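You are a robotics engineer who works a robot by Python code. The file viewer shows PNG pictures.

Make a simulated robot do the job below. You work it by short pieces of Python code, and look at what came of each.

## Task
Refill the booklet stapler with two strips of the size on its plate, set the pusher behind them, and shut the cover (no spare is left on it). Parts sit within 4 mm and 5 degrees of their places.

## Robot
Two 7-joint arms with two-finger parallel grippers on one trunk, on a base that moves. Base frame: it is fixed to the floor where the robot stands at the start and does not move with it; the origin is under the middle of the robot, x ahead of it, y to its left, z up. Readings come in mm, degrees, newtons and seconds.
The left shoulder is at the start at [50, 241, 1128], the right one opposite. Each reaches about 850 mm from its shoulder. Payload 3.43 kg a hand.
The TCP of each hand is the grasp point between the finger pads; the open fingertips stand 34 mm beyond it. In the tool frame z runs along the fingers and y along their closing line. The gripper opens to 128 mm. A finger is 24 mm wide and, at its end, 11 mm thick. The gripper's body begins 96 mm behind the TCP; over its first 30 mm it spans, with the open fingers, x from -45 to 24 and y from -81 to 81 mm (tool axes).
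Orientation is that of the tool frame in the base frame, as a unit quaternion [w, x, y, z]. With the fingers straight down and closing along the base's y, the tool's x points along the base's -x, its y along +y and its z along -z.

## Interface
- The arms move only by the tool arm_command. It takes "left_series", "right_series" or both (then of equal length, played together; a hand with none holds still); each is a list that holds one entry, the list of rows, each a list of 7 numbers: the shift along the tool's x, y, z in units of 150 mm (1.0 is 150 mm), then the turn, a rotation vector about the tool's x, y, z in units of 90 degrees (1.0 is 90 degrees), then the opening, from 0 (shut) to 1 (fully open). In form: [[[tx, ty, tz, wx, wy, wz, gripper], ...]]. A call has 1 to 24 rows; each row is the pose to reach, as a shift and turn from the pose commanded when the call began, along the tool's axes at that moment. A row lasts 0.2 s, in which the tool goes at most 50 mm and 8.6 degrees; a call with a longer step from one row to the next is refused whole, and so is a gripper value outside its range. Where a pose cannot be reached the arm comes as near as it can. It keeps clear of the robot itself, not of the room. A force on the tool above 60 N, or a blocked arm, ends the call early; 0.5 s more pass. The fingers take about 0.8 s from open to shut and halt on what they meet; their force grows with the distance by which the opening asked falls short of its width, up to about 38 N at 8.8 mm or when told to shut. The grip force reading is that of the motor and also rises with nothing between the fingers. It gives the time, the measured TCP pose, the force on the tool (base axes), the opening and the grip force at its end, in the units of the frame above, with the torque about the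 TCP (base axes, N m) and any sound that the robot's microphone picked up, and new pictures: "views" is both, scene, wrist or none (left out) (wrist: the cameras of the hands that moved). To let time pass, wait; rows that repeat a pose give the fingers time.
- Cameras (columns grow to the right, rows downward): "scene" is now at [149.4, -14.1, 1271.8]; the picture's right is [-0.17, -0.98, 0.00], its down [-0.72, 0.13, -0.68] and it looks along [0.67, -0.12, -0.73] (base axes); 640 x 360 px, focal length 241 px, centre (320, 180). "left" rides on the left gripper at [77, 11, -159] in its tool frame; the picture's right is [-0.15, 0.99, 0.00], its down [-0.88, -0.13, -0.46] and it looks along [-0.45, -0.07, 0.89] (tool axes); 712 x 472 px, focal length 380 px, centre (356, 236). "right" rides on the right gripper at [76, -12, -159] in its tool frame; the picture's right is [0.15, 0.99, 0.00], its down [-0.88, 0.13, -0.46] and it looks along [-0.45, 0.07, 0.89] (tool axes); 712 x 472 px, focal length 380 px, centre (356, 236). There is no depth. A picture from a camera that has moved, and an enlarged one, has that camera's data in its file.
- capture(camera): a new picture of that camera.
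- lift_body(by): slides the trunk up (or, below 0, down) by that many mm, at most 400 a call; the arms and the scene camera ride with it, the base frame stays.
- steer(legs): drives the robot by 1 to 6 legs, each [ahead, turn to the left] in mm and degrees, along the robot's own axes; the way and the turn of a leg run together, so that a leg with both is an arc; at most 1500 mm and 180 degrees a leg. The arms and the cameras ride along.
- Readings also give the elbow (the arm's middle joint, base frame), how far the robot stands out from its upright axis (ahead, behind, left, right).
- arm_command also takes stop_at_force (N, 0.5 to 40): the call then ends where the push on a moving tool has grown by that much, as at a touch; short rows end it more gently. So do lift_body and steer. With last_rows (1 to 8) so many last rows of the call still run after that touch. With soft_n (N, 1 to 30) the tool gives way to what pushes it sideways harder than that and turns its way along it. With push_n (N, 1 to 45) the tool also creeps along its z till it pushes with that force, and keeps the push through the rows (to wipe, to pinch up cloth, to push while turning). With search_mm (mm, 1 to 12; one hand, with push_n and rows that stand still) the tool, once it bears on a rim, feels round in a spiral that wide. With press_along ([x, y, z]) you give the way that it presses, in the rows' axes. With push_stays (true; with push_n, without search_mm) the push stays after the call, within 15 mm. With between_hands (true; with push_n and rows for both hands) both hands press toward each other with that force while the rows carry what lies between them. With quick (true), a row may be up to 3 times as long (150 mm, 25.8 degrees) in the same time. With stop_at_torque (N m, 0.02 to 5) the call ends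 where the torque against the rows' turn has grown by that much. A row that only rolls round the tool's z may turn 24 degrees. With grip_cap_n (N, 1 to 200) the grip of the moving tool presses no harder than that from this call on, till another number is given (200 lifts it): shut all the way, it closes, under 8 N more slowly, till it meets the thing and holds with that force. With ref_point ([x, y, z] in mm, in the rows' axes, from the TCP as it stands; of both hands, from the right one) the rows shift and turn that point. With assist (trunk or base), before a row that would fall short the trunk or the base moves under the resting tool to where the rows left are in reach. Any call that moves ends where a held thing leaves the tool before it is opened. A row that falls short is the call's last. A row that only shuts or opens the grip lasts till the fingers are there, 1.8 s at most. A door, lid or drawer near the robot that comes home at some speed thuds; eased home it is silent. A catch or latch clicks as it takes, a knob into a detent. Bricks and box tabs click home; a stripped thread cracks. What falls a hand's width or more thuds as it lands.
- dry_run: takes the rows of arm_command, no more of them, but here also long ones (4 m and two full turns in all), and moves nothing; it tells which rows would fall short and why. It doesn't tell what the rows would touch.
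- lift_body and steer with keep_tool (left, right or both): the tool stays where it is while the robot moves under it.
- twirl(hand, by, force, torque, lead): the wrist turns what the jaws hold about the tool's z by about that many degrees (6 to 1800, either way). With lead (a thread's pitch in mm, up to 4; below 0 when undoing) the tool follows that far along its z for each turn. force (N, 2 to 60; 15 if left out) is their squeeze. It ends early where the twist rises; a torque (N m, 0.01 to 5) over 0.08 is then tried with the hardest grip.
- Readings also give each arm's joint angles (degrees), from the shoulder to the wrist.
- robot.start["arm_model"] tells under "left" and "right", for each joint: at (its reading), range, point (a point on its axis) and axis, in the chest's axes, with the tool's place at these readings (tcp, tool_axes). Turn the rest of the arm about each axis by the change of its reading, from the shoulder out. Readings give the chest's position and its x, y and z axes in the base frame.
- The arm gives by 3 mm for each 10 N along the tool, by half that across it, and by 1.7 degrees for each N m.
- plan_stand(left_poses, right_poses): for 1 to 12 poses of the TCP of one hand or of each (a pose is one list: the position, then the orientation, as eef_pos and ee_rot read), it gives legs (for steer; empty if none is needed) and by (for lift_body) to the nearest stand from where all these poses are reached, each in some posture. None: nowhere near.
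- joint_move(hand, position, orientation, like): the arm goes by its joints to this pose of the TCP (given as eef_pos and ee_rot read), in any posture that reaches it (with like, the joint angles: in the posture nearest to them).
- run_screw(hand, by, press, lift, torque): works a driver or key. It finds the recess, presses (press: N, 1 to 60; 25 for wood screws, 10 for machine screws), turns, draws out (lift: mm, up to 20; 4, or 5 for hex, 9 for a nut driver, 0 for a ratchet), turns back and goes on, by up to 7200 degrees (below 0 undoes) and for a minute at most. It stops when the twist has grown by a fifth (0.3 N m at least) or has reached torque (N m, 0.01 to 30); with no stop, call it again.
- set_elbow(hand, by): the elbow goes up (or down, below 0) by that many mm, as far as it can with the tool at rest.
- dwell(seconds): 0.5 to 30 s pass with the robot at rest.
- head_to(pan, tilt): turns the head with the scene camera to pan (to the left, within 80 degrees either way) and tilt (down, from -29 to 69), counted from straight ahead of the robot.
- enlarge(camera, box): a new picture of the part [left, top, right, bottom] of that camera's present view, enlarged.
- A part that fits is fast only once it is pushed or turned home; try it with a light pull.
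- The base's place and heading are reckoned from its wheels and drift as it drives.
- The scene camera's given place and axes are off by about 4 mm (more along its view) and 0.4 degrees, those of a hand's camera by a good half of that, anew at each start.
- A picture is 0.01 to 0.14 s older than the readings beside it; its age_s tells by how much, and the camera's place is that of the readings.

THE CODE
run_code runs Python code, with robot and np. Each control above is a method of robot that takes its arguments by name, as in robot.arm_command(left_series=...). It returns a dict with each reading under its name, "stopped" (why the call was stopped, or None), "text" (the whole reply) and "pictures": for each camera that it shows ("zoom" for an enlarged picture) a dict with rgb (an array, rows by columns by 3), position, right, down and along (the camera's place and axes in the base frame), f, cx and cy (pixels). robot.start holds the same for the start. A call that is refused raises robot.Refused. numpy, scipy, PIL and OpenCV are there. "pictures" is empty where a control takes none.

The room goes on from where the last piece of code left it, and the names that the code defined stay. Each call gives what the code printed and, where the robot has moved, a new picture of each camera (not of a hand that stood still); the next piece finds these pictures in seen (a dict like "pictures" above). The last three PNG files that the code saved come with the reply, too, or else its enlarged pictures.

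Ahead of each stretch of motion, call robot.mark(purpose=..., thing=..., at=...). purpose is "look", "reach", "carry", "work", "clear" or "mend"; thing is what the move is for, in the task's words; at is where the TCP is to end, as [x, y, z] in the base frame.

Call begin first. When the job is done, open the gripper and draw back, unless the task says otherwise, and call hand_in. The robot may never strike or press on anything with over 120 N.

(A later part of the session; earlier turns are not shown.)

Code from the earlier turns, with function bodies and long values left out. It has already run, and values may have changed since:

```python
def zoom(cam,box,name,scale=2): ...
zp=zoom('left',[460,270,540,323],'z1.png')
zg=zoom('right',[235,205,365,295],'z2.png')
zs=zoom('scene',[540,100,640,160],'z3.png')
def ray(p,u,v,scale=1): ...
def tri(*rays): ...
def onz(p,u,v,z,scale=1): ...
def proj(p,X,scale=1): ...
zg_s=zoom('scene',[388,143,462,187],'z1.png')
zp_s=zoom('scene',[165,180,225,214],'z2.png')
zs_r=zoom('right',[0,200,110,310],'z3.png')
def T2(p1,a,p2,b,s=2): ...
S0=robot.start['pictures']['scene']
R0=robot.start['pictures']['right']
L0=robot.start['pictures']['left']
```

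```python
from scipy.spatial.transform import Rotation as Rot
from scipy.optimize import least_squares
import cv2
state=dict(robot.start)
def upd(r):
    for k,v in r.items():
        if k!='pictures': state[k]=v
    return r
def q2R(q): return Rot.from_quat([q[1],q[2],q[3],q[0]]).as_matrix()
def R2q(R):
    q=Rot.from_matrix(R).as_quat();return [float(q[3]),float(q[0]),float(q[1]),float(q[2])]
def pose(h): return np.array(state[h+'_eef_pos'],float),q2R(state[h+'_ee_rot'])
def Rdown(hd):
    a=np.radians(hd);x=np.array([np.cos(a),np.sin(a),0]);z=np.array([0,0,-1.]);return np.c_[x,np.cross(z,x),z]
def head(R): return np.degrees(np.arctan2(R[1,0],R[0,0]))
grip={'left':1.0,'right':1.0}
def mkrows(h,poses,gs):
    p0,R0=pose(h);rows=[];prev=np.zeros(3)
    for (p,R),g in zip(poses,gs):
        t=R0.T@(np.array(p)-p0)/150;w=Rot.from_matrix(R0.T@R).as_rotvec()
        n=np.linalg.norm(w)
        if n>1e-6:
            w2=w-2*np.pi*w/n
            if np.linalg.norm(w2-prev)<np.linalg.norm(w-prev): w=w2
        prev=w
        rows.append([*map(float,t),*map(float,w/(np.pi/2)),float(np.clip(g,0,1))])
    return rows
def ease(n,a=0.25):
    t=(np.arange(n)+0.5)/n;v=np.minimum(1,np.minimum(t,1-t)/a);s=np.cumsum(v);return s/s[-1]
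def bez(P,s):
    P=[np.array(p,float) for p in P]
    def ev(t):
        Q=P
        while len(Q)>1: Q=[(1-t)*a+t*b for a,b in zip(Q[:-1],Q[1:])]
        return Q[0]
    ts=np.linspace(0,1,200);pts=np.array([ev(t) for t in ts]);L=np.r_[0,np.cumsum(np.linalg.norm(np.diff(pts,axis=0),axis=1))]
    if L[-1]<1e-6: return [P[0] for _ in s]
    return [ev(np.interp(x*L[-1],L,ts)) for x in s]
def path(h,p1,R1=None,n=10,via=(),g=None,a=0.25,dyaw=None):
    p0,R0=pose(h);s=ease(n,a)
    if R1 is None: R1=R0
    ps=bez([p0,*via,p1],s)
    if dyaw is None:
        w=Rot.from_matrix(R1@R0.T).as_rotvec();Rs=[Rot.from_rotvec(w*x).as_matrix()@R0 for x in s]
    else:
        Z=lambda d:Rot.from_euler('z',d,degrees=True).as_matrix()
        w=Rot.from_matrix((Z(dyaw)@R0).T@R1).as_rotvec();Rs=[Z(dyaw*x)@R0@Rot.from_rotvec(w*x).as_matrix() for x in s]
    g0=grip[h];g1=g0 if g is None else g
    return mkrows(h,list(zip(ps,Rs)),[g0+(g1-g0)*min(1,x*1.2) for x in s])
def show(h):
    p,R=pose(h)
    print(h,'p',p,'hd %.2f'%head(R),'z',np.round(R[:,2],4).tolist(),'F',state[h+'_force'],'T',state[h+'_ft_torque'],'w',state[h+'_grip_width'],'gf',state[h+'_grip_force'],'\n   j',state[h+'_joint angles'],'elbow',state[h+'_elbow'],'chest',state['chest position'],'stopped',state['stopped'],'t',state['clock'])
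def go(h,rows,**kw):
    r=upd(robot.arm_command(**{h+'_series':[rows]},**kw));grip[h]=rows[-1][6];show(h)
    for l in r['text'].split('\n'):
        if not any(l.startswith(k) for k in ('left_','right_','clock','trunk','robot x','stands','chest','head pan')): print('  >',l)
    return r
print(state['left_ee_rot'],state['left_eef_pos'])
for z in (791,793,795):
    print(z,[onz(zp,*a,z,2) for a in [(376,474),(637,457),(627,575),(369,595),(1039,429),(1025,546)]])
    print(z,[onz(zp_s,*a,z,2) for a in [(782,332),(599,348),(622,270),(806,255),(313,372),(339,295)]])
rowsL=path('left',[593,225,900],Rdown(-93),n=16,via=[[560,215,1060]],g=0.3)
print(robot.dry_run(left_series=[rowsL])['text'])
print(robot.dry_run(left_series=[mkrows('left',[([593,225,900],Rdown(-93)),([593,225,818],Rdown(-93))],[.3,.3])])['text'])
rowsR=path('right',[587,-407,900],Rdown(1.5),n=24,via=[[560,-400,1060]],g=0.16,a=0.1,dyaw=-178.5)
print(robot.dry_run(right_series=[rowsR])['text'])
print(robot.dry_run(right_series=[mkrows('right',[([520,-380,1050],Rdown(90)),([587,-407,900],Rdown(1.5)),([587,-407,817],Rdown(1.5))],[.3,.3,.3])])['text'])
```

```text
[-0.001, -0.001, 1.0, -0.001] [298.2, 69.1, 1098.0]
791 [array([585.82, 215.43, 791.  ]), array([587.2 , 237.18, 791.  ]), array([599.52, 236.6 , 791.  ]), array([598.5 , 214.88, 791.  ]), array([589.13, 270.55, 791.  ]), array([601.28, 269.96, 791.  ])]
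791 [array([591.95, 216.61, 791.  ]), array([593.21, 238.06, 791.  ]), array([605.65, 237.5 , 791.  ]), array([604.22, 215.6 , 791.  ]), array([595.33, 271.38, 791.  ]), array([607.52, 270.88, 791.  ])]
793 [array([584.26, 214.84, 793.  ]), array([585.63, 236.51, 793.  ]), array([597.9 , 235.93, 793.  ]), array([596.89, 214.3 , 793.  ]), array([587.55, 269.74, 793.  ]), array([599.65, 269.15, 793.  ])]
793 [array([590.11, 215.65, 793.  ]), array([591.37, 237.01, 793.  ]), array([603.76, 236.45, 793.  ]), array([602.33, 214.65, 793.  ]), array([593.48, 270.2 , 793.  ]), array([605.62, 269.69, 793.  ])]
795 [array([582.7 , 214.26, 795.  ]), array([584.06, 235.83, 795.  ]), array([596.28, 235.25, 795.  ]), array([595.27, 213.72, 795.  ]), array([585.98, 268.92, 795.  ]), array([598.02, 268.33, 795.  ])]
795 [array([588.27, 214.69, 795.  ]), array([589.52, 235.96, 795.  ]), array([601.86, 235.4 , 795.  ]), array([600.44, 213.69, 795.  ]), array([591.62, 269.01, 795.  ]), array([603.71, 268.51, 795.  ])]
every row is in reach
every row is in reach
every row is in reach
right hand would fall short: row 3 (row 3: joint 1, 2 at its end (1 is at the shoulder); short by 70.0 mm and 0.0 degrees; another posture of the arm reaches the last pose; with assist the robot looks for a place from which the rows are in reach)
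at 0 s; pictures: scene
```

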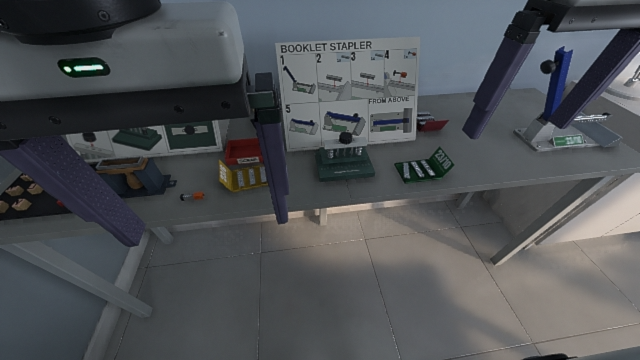

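```python
AM=robot.start['arm_model']
def fk(h,q):
    m=AM[h];R=np.eye(3);t=np.zeros(3);pts=[]
    for i in range(7):
        a=np.array(m['axis'][i]);a=a/np.linalg.norm(a);c=np.array(m['point'][i]);pts.append(R@c+t)
        Ri=Rot.from_rotvec(a*np.radians(q[i]-m['at'][i])).as_matrix()
        t=R@(c-Ri@c)+t;R=R@Ri
    return R@np.array(m['tcp'])+t,R@np.array(m['tool_axes']).T,np.array(pts)
Zr=lambda d:Rot.from_euler('z',d,degrees=True).as_matrix()
def ik(h,p,R,base=(0,0,0),cz=1127,q0=None,w=0.01):
    B=Zr(base[2]);o=np.array([base[0],base[1],cz]);pl=B.T@(np.array(p)-o);Rl=B.T@R
    rg=np.array(AM[h]['range']);mid=rg.mean(1);half=(rg[:,1]-rg[:,0])/2
    def f(q):
        a,b,_=fk(h,q);return np.r_[a-pl,200*Rot.from_matrix(b@Rl.T).as_rotvec(),1.0*((q-mid)/half)**3]
    s=least_squares(f,np.clip(q0,rg[:,0]+1,rg[:,1]-1),bounds=(rg[:,0],rg[:,1]),max_nfev=200)
    pts=fk(h,s.x)[2]@B.T+o
    return s.x,np.linalg.norm(s.fun[:6]),pts
rng=np.random.default_rng(0)
rg=np.array(AM['right']['range'])
for i in range(12):
    q,e,pts=ik('right',[587,-407,817],Rdown(1.5),q0=rng.uniform(rg[:,0],rg[:,1]))
    if e<3: print(q,round(e,1),pts[3])
print(ik('left',[593,225,818],Rdown(-93),q0=AM['left']['at']))
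```

```text
[ 83.73  42.25 -93.52  51.44 -88.82  81.06   7.75] 0.0 [ 291.32 -434.81 1099.25]
[ 88.36  -7.53 103.98  51.45  82.32  77.92 -44.79] 0.0 [ 359.59 -219.88 1113.24]
[ 88.36  -7.53 103.98  51.45  82.32  77.92 -44.79] 0.0 [ 359.59 -219.88 1113.24]
[  82.91   42.39  -91.7    51.73   89.82  -81.61 -172.  ] 0.5 [ 290.51 -435.4  1096.48]
[ 88.36  -7.53 103.98  51.45  82.32  77.92 -44.79] 0.0 [ 359.59 -219.88 1113.24]
[ 83.73  42.25 -93.52  51.44 -88.82  81.07   7.75] 0.0 [ 291.32 -434.81 1099.24]
(array([ 85.82,  27.64, -97.07,  60.07, -88.71,  80.34, -60.44]), np.float64(0.0014410947757545565), array([[  50.  ,  176.7 , 1127.  ],
       [  50.  ,  241.1 , 1127.  ],
       [ 132.17,  284.31, 1120.96],
       [ 332.86,  367.35, 1103.83],
       [ 423.47,  333.27, 1088.14],
       [ 592.96,  225.1 , 1054.  ],
       [ 592.95,  225.05,  999.  ]]))
at 0 s; pictures: none, as the robot has not moved
```

```python
def camtool(h,p):
    t,R=pose(h);return R.T@(p['position']-t),R.T@np.c_[p['right'],p['down'],p['along']]
np.set_printoptions(precision=4)
print(camtool('left',L0));print(camtool('right',R0))
np.set_printoptions(precision=2)
robot.mark(purpose='reach',thing='pusher',at=[593,225,820])
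r=go('left',path('left',[592,225,865],Rdown(-93),n=16,via=[[580,220,1040]],g=0.25),views='both')
L1=r['pictures']['left']
np.set_printoptions(precision=4)
print(camtool('left',L1))
np.set_printoptions(precision=2)
```

```text
(array([  77.6994,   10.235 , -159.9655]), array([[-0.1466, -0.8796, -0.4526],
       [ 0.9892, -0.1306, -0.0665],
       [-0.0006, -0.4575,  0.8892]]))
(array([  76.7,  -11.2, -157.9]), array([[ 0.1476, -0.8807, -0.4502],
       [ 0.989 ,  0.131 ,  0.068 ],
       [-0.001 , -0.4552,  0.8904]]))
left p [592.9 225.4 866.3] hd -93.00 z [-0.0028, 0.0001, -1.0] F [-0.1, -1.2, 1.2] T [0.02, 0.01, 0.02] w 31.5 gf 0.1 
   j [94.4, 28.0, -104.0, 62.1, -80.9, 81.3, -60.1] elbow [330.9, 368.5, 1144.3] chest [-0.6, -0.5, 1127.2] stopped None t 3.7
  > left joints allow a turn about the tool's z of: [110.0, -230.0]
(array([  77.7171,   13.8059, -160.5558]), array([[-0.1465, -0.8802, -0.4513],
       [ 0.9892, -0.1294, -0.0687],
       [ 0.002 , -0.4565,  0.8898]]))
at 4 s; pictures: scene, left
```

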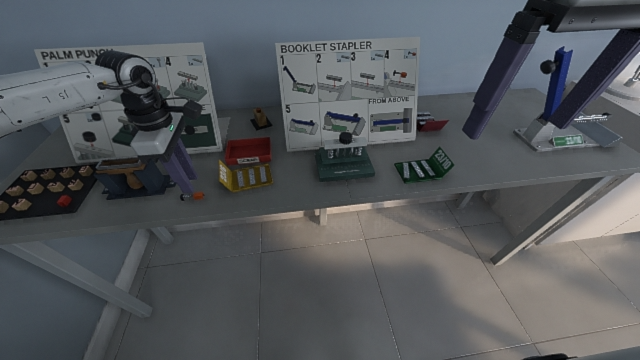

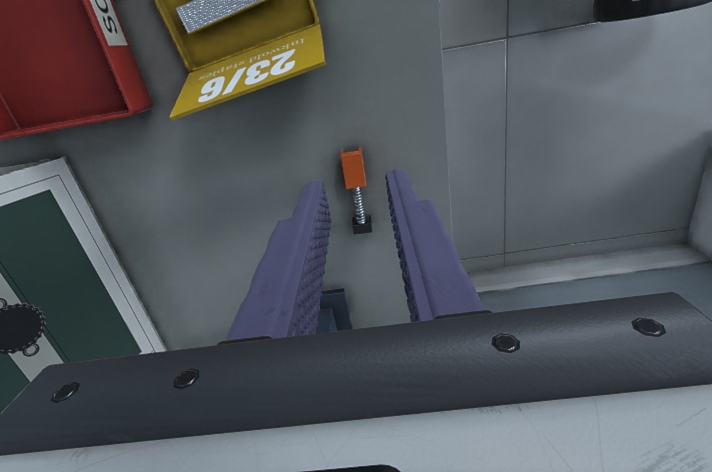

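```python
zl1=zoom('left',[290,140,430,240],'z1.png')
zs1=zoom('scene',[150,165,230,210],'z2.png')
print({k:v for k,v in zl1.items() if k!='rgb'})
print({k:v for k,v in L1.items() if k!='rgb'})
print({k:v for k,v in zs1.items() if k!='rgb'})
r=robot.capture(camera='left');print(r['text'])
```

```text
{'position': array([ 575.5,  148.5, 1026.9]), 'right': array([-0.98,  0.2 ,  0.  ]), 'down': array([0.18, 0.87, 0.46]), 'along': array([ 0.09,  0.45, -0.89]), 'f': 1793.7, 'cx': 337.1, 'cy': 453.1, 'age_s': 0.04}
{'position': array([ 575.5,  148.5, 1026.9]), 'right': array([-0.98,  0.2 ,  0.  ]), 'down': array([0.18, 0.87, 0.46]), 'along': array([ 0.09,  0.45, -0.89]), 'f': 380.0, 'cx': 356.0, 'cy': 236.0, 'age_s': 0.04}
{'position': array([ 149.3,  -14. , 1272.1]), 'right': array([-0.17, -0.98,  0.  ]), 'down': array([-0.72,  0.13, -0.68]), 'along': array([ 0.67, -0.12, -0.73]), 'f': 1930.8, 'cx': 1360.0, 'cy': 120.0, 'age_s': 0.035}
taken
at 4 s; pictures: z1.png, z2.png
```

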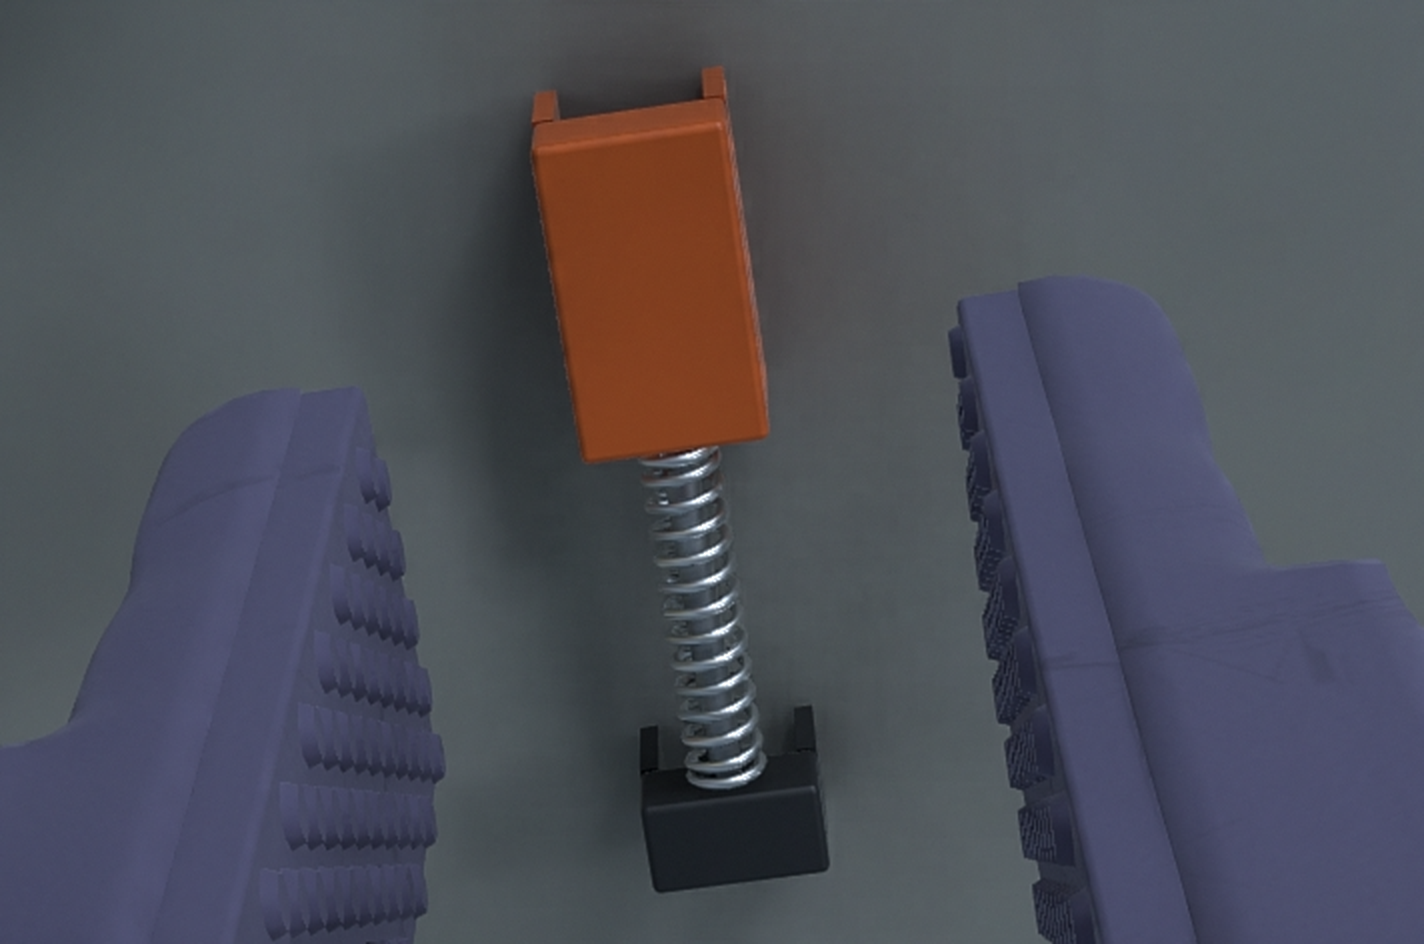

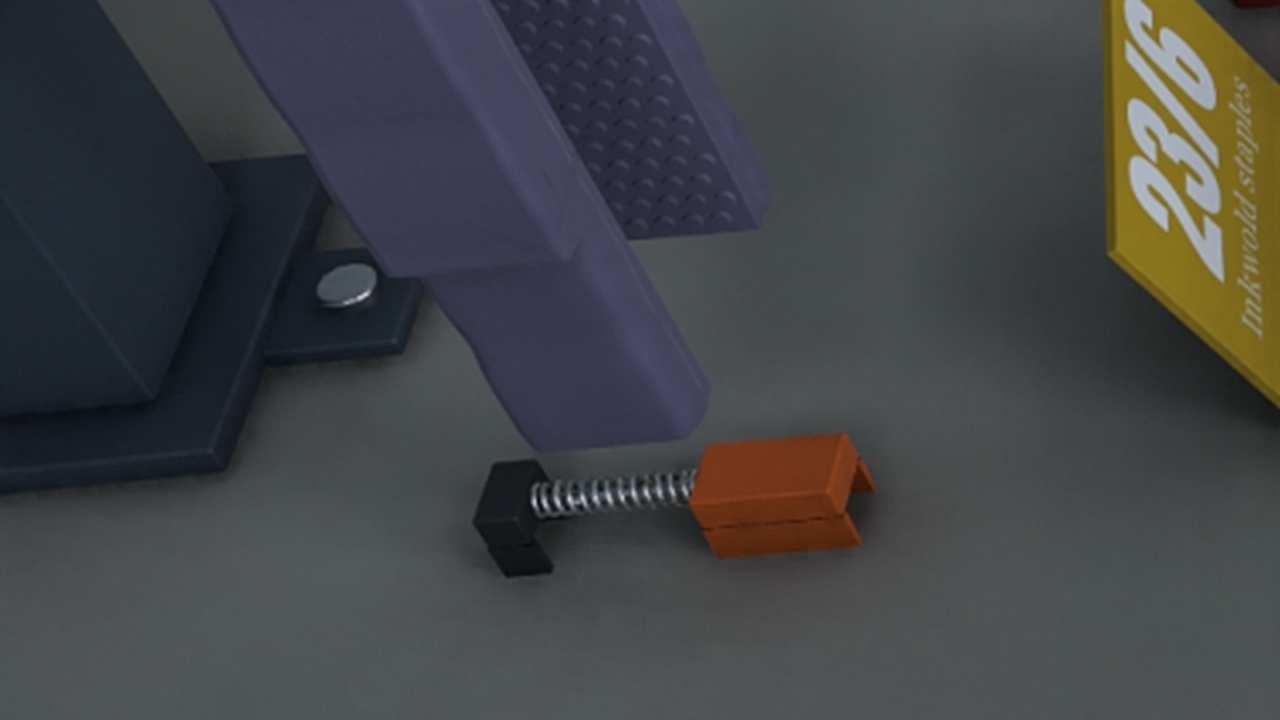

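```python
t,R=pose('left')
print('tip far inner corner',T2(zl1,(361,388),zs1,(757,229)),'nominal',t+R@np.array([12,-15.75,34]))
print('tip near inner corner',T2(zl1,(960,299),zs1,(711,390)),'nominal',t+R@np.array([12,15.75,34]))
print('tips on z',onz(zl1,361,388,t[2]-34,2),onz(zl1,960,299,t[2]-34,2))
A=[(725,123),(769,435),(584,463),(533,150)]
B=[(782,332),(599,348),(622,270),(806,255)]
C=[(376,474),(637,457),(627,575),(369,595)]
for a,b,c in zip(A,B,C): print(T2(zl1,a,zp_s,b),T2(zl1,a,zp,c))
print('bottom',T2(zl1,(723,67),zp_s,(825,402)),T2(zl1,(723,67),zp,(328,379)))
print('bottom',T2(zl1,(535,93),zp_s,(845,329)),T2(zl1,(535,93),zp,(321,489)))
print('black',T2(zl1,(830,869),zp_s,(313,372)),T2(zl1,(655,893),zp_s,(339,295)))
```

```text
tip far inner corner (array([604.64, 210.54, 838.56]), array([2.1, 2.1])) nominal [607.9  212.59 832.26]
tip near inner corner (array([571.56, 211.99, 838.39]), array([2., 2.])) nominal [576.45 214.24 832.35]
tips on z [605.99 210.37 832.3 ] [571.82 211.95 832.3 ]
(array([583.58, 210.06, 800.12]), array([2.1, 2.1])) (array([584.26, 212.48, 792.51]), array([2.4, 2.4]))
(array([584.89, 231.32, 799.77]), array([1.9, 1.9])) (array([585.62, 234.39, 792.19]), array([2.3, 2.3]))
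(array([597.43, 230.93, 799.44]), array([2., 2.])) (array([598.66, 234.16, 791.25]), array([2.2, 2.2]))
(array([596.04, 209.36, 799.72]), array([2., 2.])) (array([597.12, 211.91, 792.22]), array([2.5, 2.5]))
bottom (array([583.48, 209.68, 786.88]), array([2., 2.])) (array([584.12, 212.19, 779.08]), array([2.5, 2.5]))
bottom (array([596.31, 209.43, 785.48]), array([2.2, 2.2])) (array([597.49, 212.08, 776.82]), array([2.6, 2.6]))
black (array([586.87, 264.16, 799.48]), array([1.9, 1.9])) (array([599.52, 264.01, 798.76]), array([2., 2.]))
at 4 s; pictures: none, as the robot has not moved
```

```python
t,R=pose('left')
tg=t+np.array([1.8,0.5,-44.7])
robot.mark(purpose='reach',thing='pusher',at=tg.tolist())
r=go('left',path('left',tg,Rdown(-93.5),n=6,g=0.2),views='none')
zl2=zoom('left',[290,140,430,240],'z1.png')
zs2=zoom('scene',[150,165,230,210],'z2.png')
```

```text
left p [594.2 225.3 820.6] hd -93.49 z [0.0085, -0.0003, -1.0] F [0.1, -0.1, 0.2] T [0.03, 0.0, 0.01] w 25.7 gf 0.1 
   j [89.8, 27.3, -104.7, 60.7, -82.9, 76.6, -60.9] elbow [332.8, 366.6, 1123.3] chest [-0.6, -0.5, 1127.2] stopped None t 5.2
  > left joints allow a turn about the tool's z of: [110.0, -230.0]
at 5 s; pictures: scene, left, z1.png, z2.png
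```

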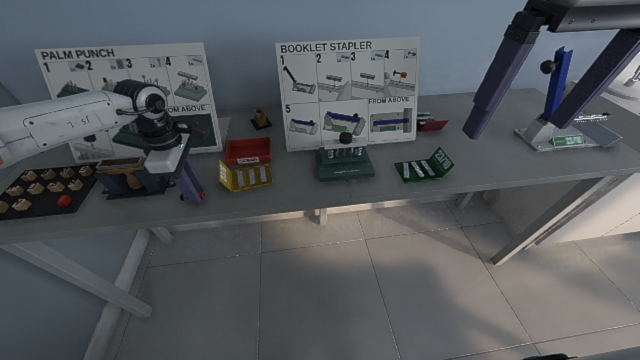

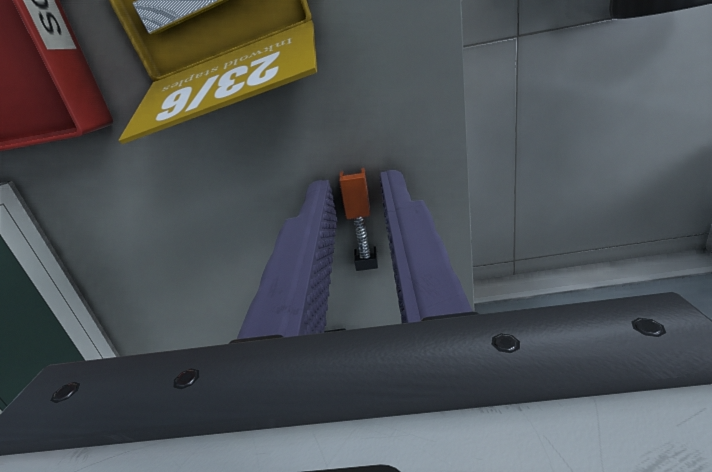

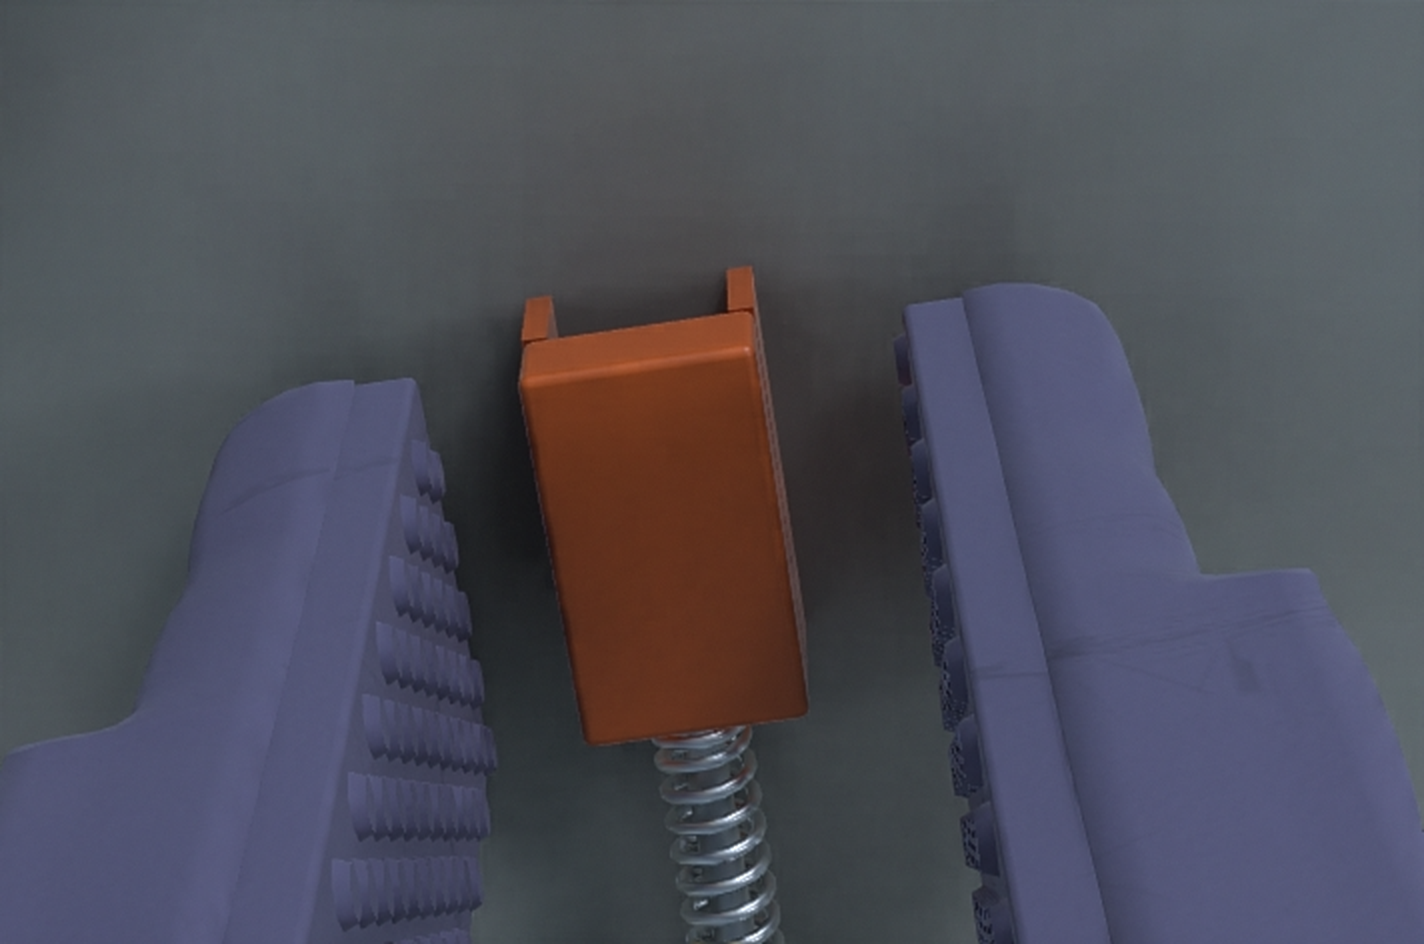

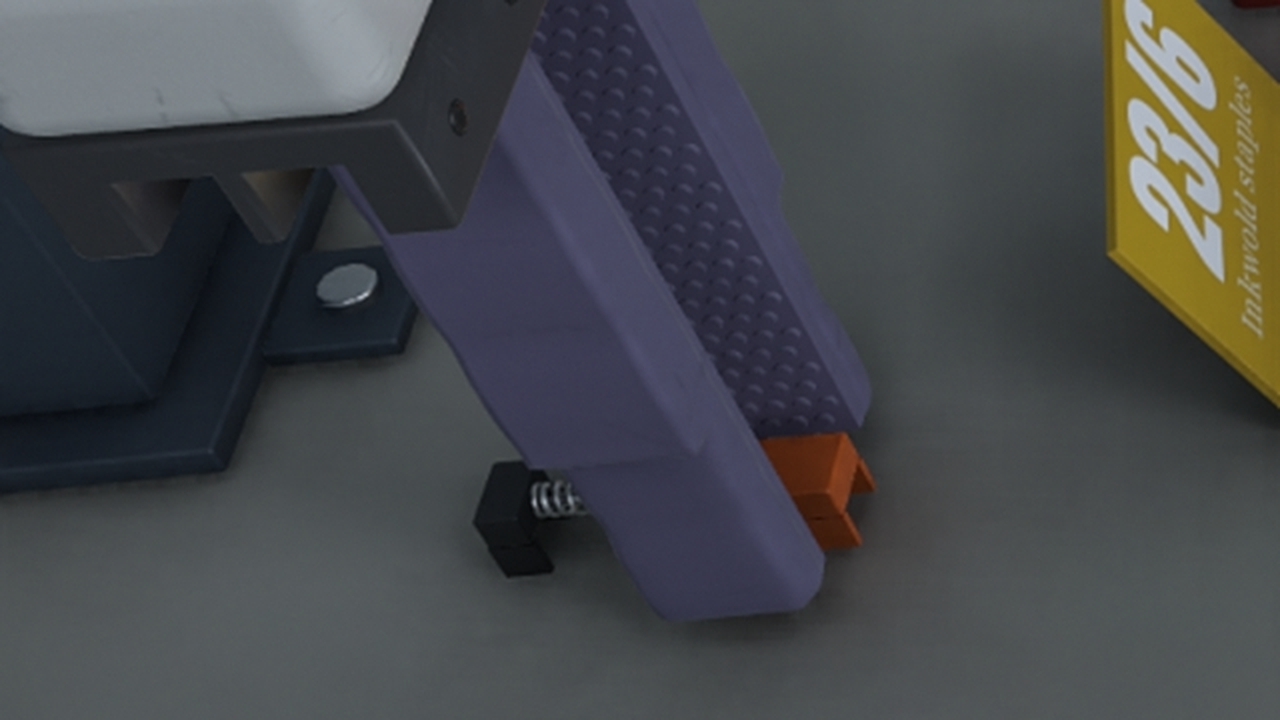

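```python
r=go('left',[[0,0,0,0,0,0,0.0]],grip_cap_n=14,views='none')
zl3=zoom('left',[290,150,470,280],'z1.png')
zs3=zoom('scene',[150,165,230,210],'z2.png')
# candidate stands
for base in [(200,-480,0),(230,-560,-15),(240,-600,-20),(220,-520,-25),(200,-540,-35),(200,-500,-45)]:
    print(base)
    for h,p,hd,q0 in [('right',[585,-375,819],0,[84,30,-90,60,-89,81,50]),('right',[652,-1005,882],-92,[84,30,-90,60,-89,81,90]),('right',[652,-945,882],-92,[84,30,-90,60,-89,81,90]),('left',[655,-900,882],-92,[84,30,-90,60,-89,81,-40])]:
        q,e,pts=ik(h,p,Rdown(hd),base,q0=q0);print('  ',h,q.round(0),round(e,1),pts[3].round(0))
```

```text
left p [593.7 224.1 821.7] hd -93.49 z [0.0085, -0.0003, -1.0] F [0.0, -0.1, 0.5] T [0.02, 0.0, -0.03] w 12.5 gf 13.1 
   j [89.8, 27.1, -104.7, 60.4, -82.8, 76.7, -61.0] elbow [335.2, 365.7, 1120.8] chest [-0.6, -0.5, 1127.2] stopped None t 6.8
  > left joints allow a turn about the tool's z of: [110.0, -230.0]
(200, -480, 0)
   right [  87.   -6. -100.   82.  -91.   80.   88.] 0.0 [ 556. -669. 1109.]
   right [ 88.  75. -89.  80. -90.  89.  98.] 0.0 [  352. -1015.  1124.]
   right [ 89.  73. -91.  90. -90.  89. 109.] 0.0 [  359. -1012.  1125.]
   left [ 83. -23. -90.  57. -99.  57. -11.] 158.1 [ 526. -378. 1094.]
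(230, -560, -15)
   right [  73.  -23.  -90.   74. -108.   82.   82.] 46.9 [ 508. -740. 1046.]
   right [ 95.  51. -99.  84. -86.  85. 110.] 0.0 [  362. -1080.  1142.]
   right [  96.   47. -100.   90.  -86.   84.  120.] 0.0 [  380. -1069.  1148.]
   left [ 88. -23. -90.  43. -92.  81. -11.] 40.3 [ 573. -547. 1119.]
(240, -600, -20)
   right [  68.  -23.  -90.   79. -113.   76.   82.] 88.3 [ 494. -801. 1022.]
   right [  96.   41. -101.   85.  -85.   84.  115.] 0.0 [  370. -1105.  1150.]
   right [  97.   36. -102.   90.  -84.   82.  125.] 0.0 [  392. -1090.  1156.]
   left [ 91. -20. -96.  42. -85.  87. -10.] 0.0 [ 593. -606. 1132.]
(220, -520, -25)
   right [  71.  -23.  -90.   77. -110.   81.   75.] 58.1 [ 460. -744. 1037.]
   right [  94.   31. -100.   61.  -83.   85.   96.] 0.0 [  352. -1006.  1142.]
   right [  95.   30. -101.   70.  -83.   84.  107.] 0.0 [  358. -1001.  1148.]
   left [ 89. -23. -90.  30. -91.  83. -14.] 30.0 [ 560. -566. 1121.]
(200, -540, -35)
   right [  64.  -23.  -90.   82. -117.   73.   68.] 108.4 [ 387. -795. 1005.]
   right [ 91.   3. -95.  30. -85.  88.  84.] 0.0 [ 358. -943. 1128.]
   right [ 92.   5. -98.  46. -82.  86.  97.] 0.0 [ 352. -951. 1137.]
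   left [ 91. -11. -95.  33. -85.  88. -13.] 0.0 [ 579. -609. 1129.]
(200, -500, -45)
   right [  59.  -23.  -90.   86. -121.   75.   61.] 116.2 [ 332. -775.  984.]
   right [ 89. -14. -90.   8. -91.  82.  69.] 31.0 [ 341. -847. 1122.]
   right [ 89. -19. -88.   8. -93.  86.  74.] 14.8 [ 352. -823. 1122.]
   left [ 91.  -2. -97.  38. -84.  87.  -8.] 0.0 [ 604. -604. 1132.]
at 7 s; pictures: scene, left, z1.png, z2.png
```

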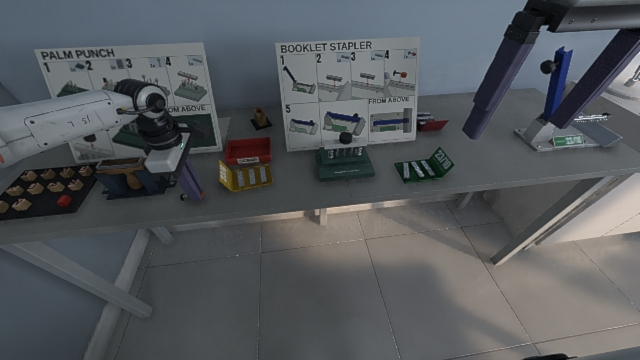

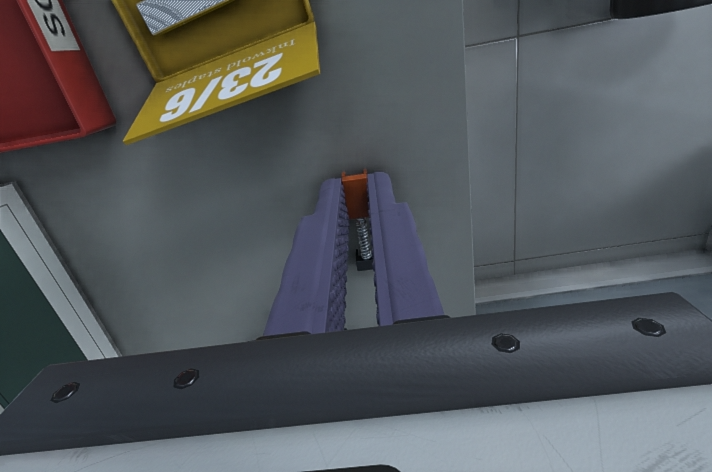

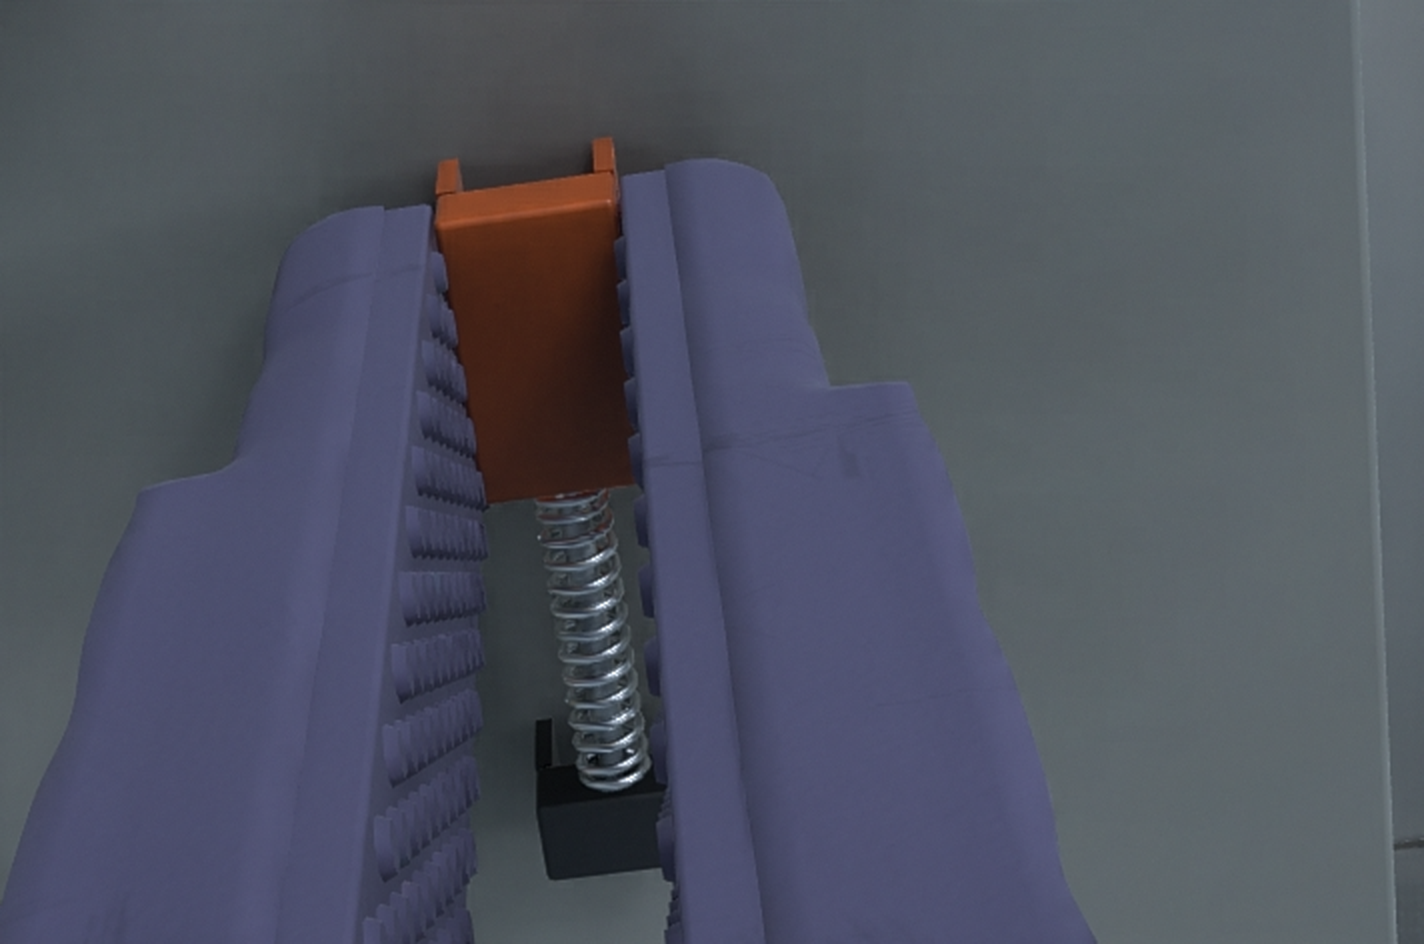

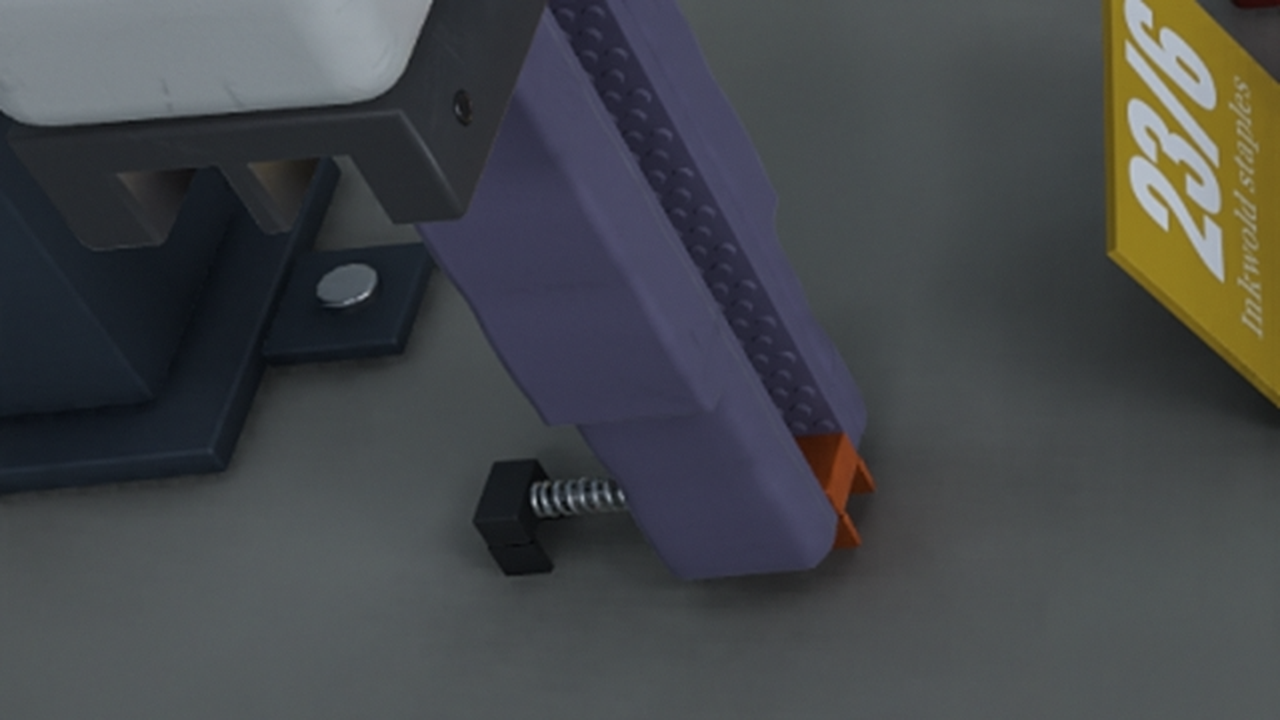

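```python
t,R=pose('left')
robot.mark(purpose='carry',thing='pusher',at=[360,250,1030])
r=go('left',path('left',[360,250,1030],Rdown(-93),n=14,via=[t+[0,0,170]]),views='none')
zl4=zoom('left',[290,150,470,280],'z1.png',1)
qa=np.array(state['right_joint angles']);qb,e,_=ik('right',[580,-407,900],Rdown(1.5),q0=[84,42,-93,51,-89,81,8])
print(qb)
for s in np.linspace(0,1,11):
    p,R,pts=fk('right',qa+(qb-qa)*s);print((p+[0,0,1127]).round(0),R[:,2],(pts[3]+[0,0,1127]).round(0))
print('board',onz(S0,287,151,779),onz(S0,414,140,779))
```

```text
left p [ 360.9  249.6 1032.3] hd -92.92 z [0.0001, 0.0028, -1.0] F [-0.3, 0.0, 0.2] T [0.02, 0.01, 0.0] w 12.4 gf 13.6 
   j [119.7, 59.7, -96.4, 119.7, -67.4, 99.4, -31.9] elbow [201.8, 498.7, 1211.4] chest [-0.7, -0.6, 1126.9] stopped None t 9.9
  > left joints allow a turn about the tool's z of: [140.0, -210.0]
[ 95.19  45.08 -98.61  56.87 -84.24  87.89   9.91]
[ 381. -336. 1106.] [ 0.  0. -1.] [ 114. -472. 1325.]
[ 385. -410. 1107.] [ 0.09  0.09 -0.99] [  76. -502. 1294.]
[ 382. -470. 1085.] [ 0.16  0.18 -0.97] [  51. -526. 1252.]
[ 382. -509. 1044.] [ 0.19  0.27 -0.94] [  44. -542. 1204.]
[ 392. -522.  992.] [ 0.2   0.35 -0.91] [  53. -550. 1159.]
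[ 411. -513.  941.] [ 0.17  0.42 -0.89] [  78. -550. 1120.]
[ 439. -488.  898.] [ 0.12  0.45 -0.88] [ 116. -543. 1093.]
[ 472. -455.  870.] [ 0.05  0.43 -0.9 ] [ 161. -528. 1081.]
[ 506. -426.  859.] [-0.01  0.35 -0.94] [ 207. -506. 1087.]
[ 542. -408.  867.] [-0.03  0.21 -0.98] [ 249. -479. 1109.]
[ 580. -407.  900.] [ 0.  0. -1.] [ 282. -447. 1145.]
board [745.99 -14.22 779.  ] [ 728.83 -433.36  779.  ]
at 10 s; pictures: scene, left, z1.png
```

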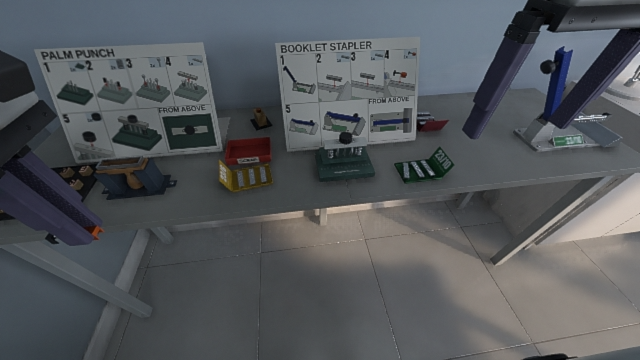

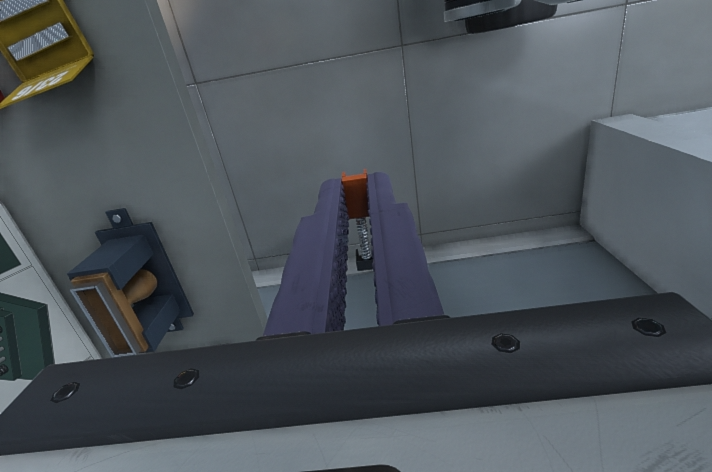

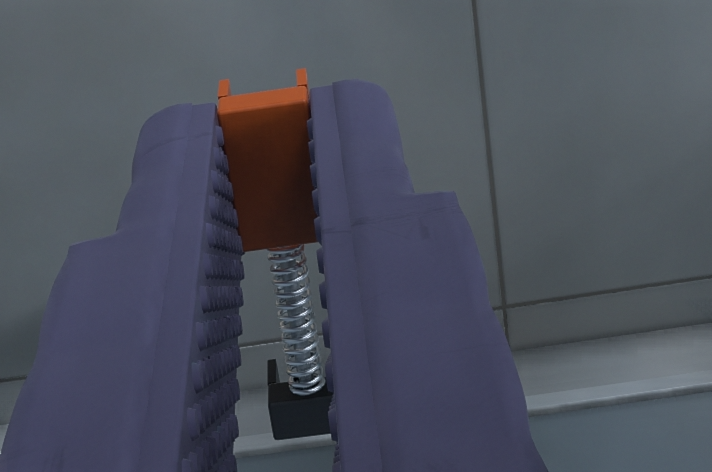

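```python
qb,e,_=ik('right',[570,-405,970],Rdown(1.5),q0=[84,42,-93,51,-89,81,8])
robot.mark(purpose='reach',thing='first 23/10 staple strip',at=[587,-406,820])
r=upd(robot.joint_move(hand='right',position=[570,-405,970],orientation=R2q(Rdown(1.5)),like=qb.tolist()));show('right')
R1=robot.capture(camera='right')['pictures']['right']
c=proj(R1,[587,-385,789]);print(c)
zr1=zoom('right',[int(c[0]-90),int(c[1]-60),int(c[0]+90),int(c[1]+60)],'z1.png')
zs4=zoom('scene',[500,35,640,165],'z2.png')
print(camtool('right',R1))
```

```text
right p [ 570.6 -403.9  970.1] hd 1.26 z [0.002, -0.004, -1.0] F [1.1, -0.4, -0.1] T [0.0, -0.02, -0.02] w 128.3 gf 0.0 
   j [104.4, 45.9, -101.5, 59.2, -81.1, 94.2, 11.3] elbow [274.7, -447.1, 1179.1] chest [-0.7, -0.5, 1127.0] stopped None t 14.4
[335.64 116.69]
(array([  76.88,  -10.48, -159.59]), array([[ 0.15, -0.88, -0.45],
       [ 0.99,  0.13,  0.07],
       [-0.  , -0.46,  0.89]]))
at 14 s; pictures: scene, right, z1.png, z2.png
```

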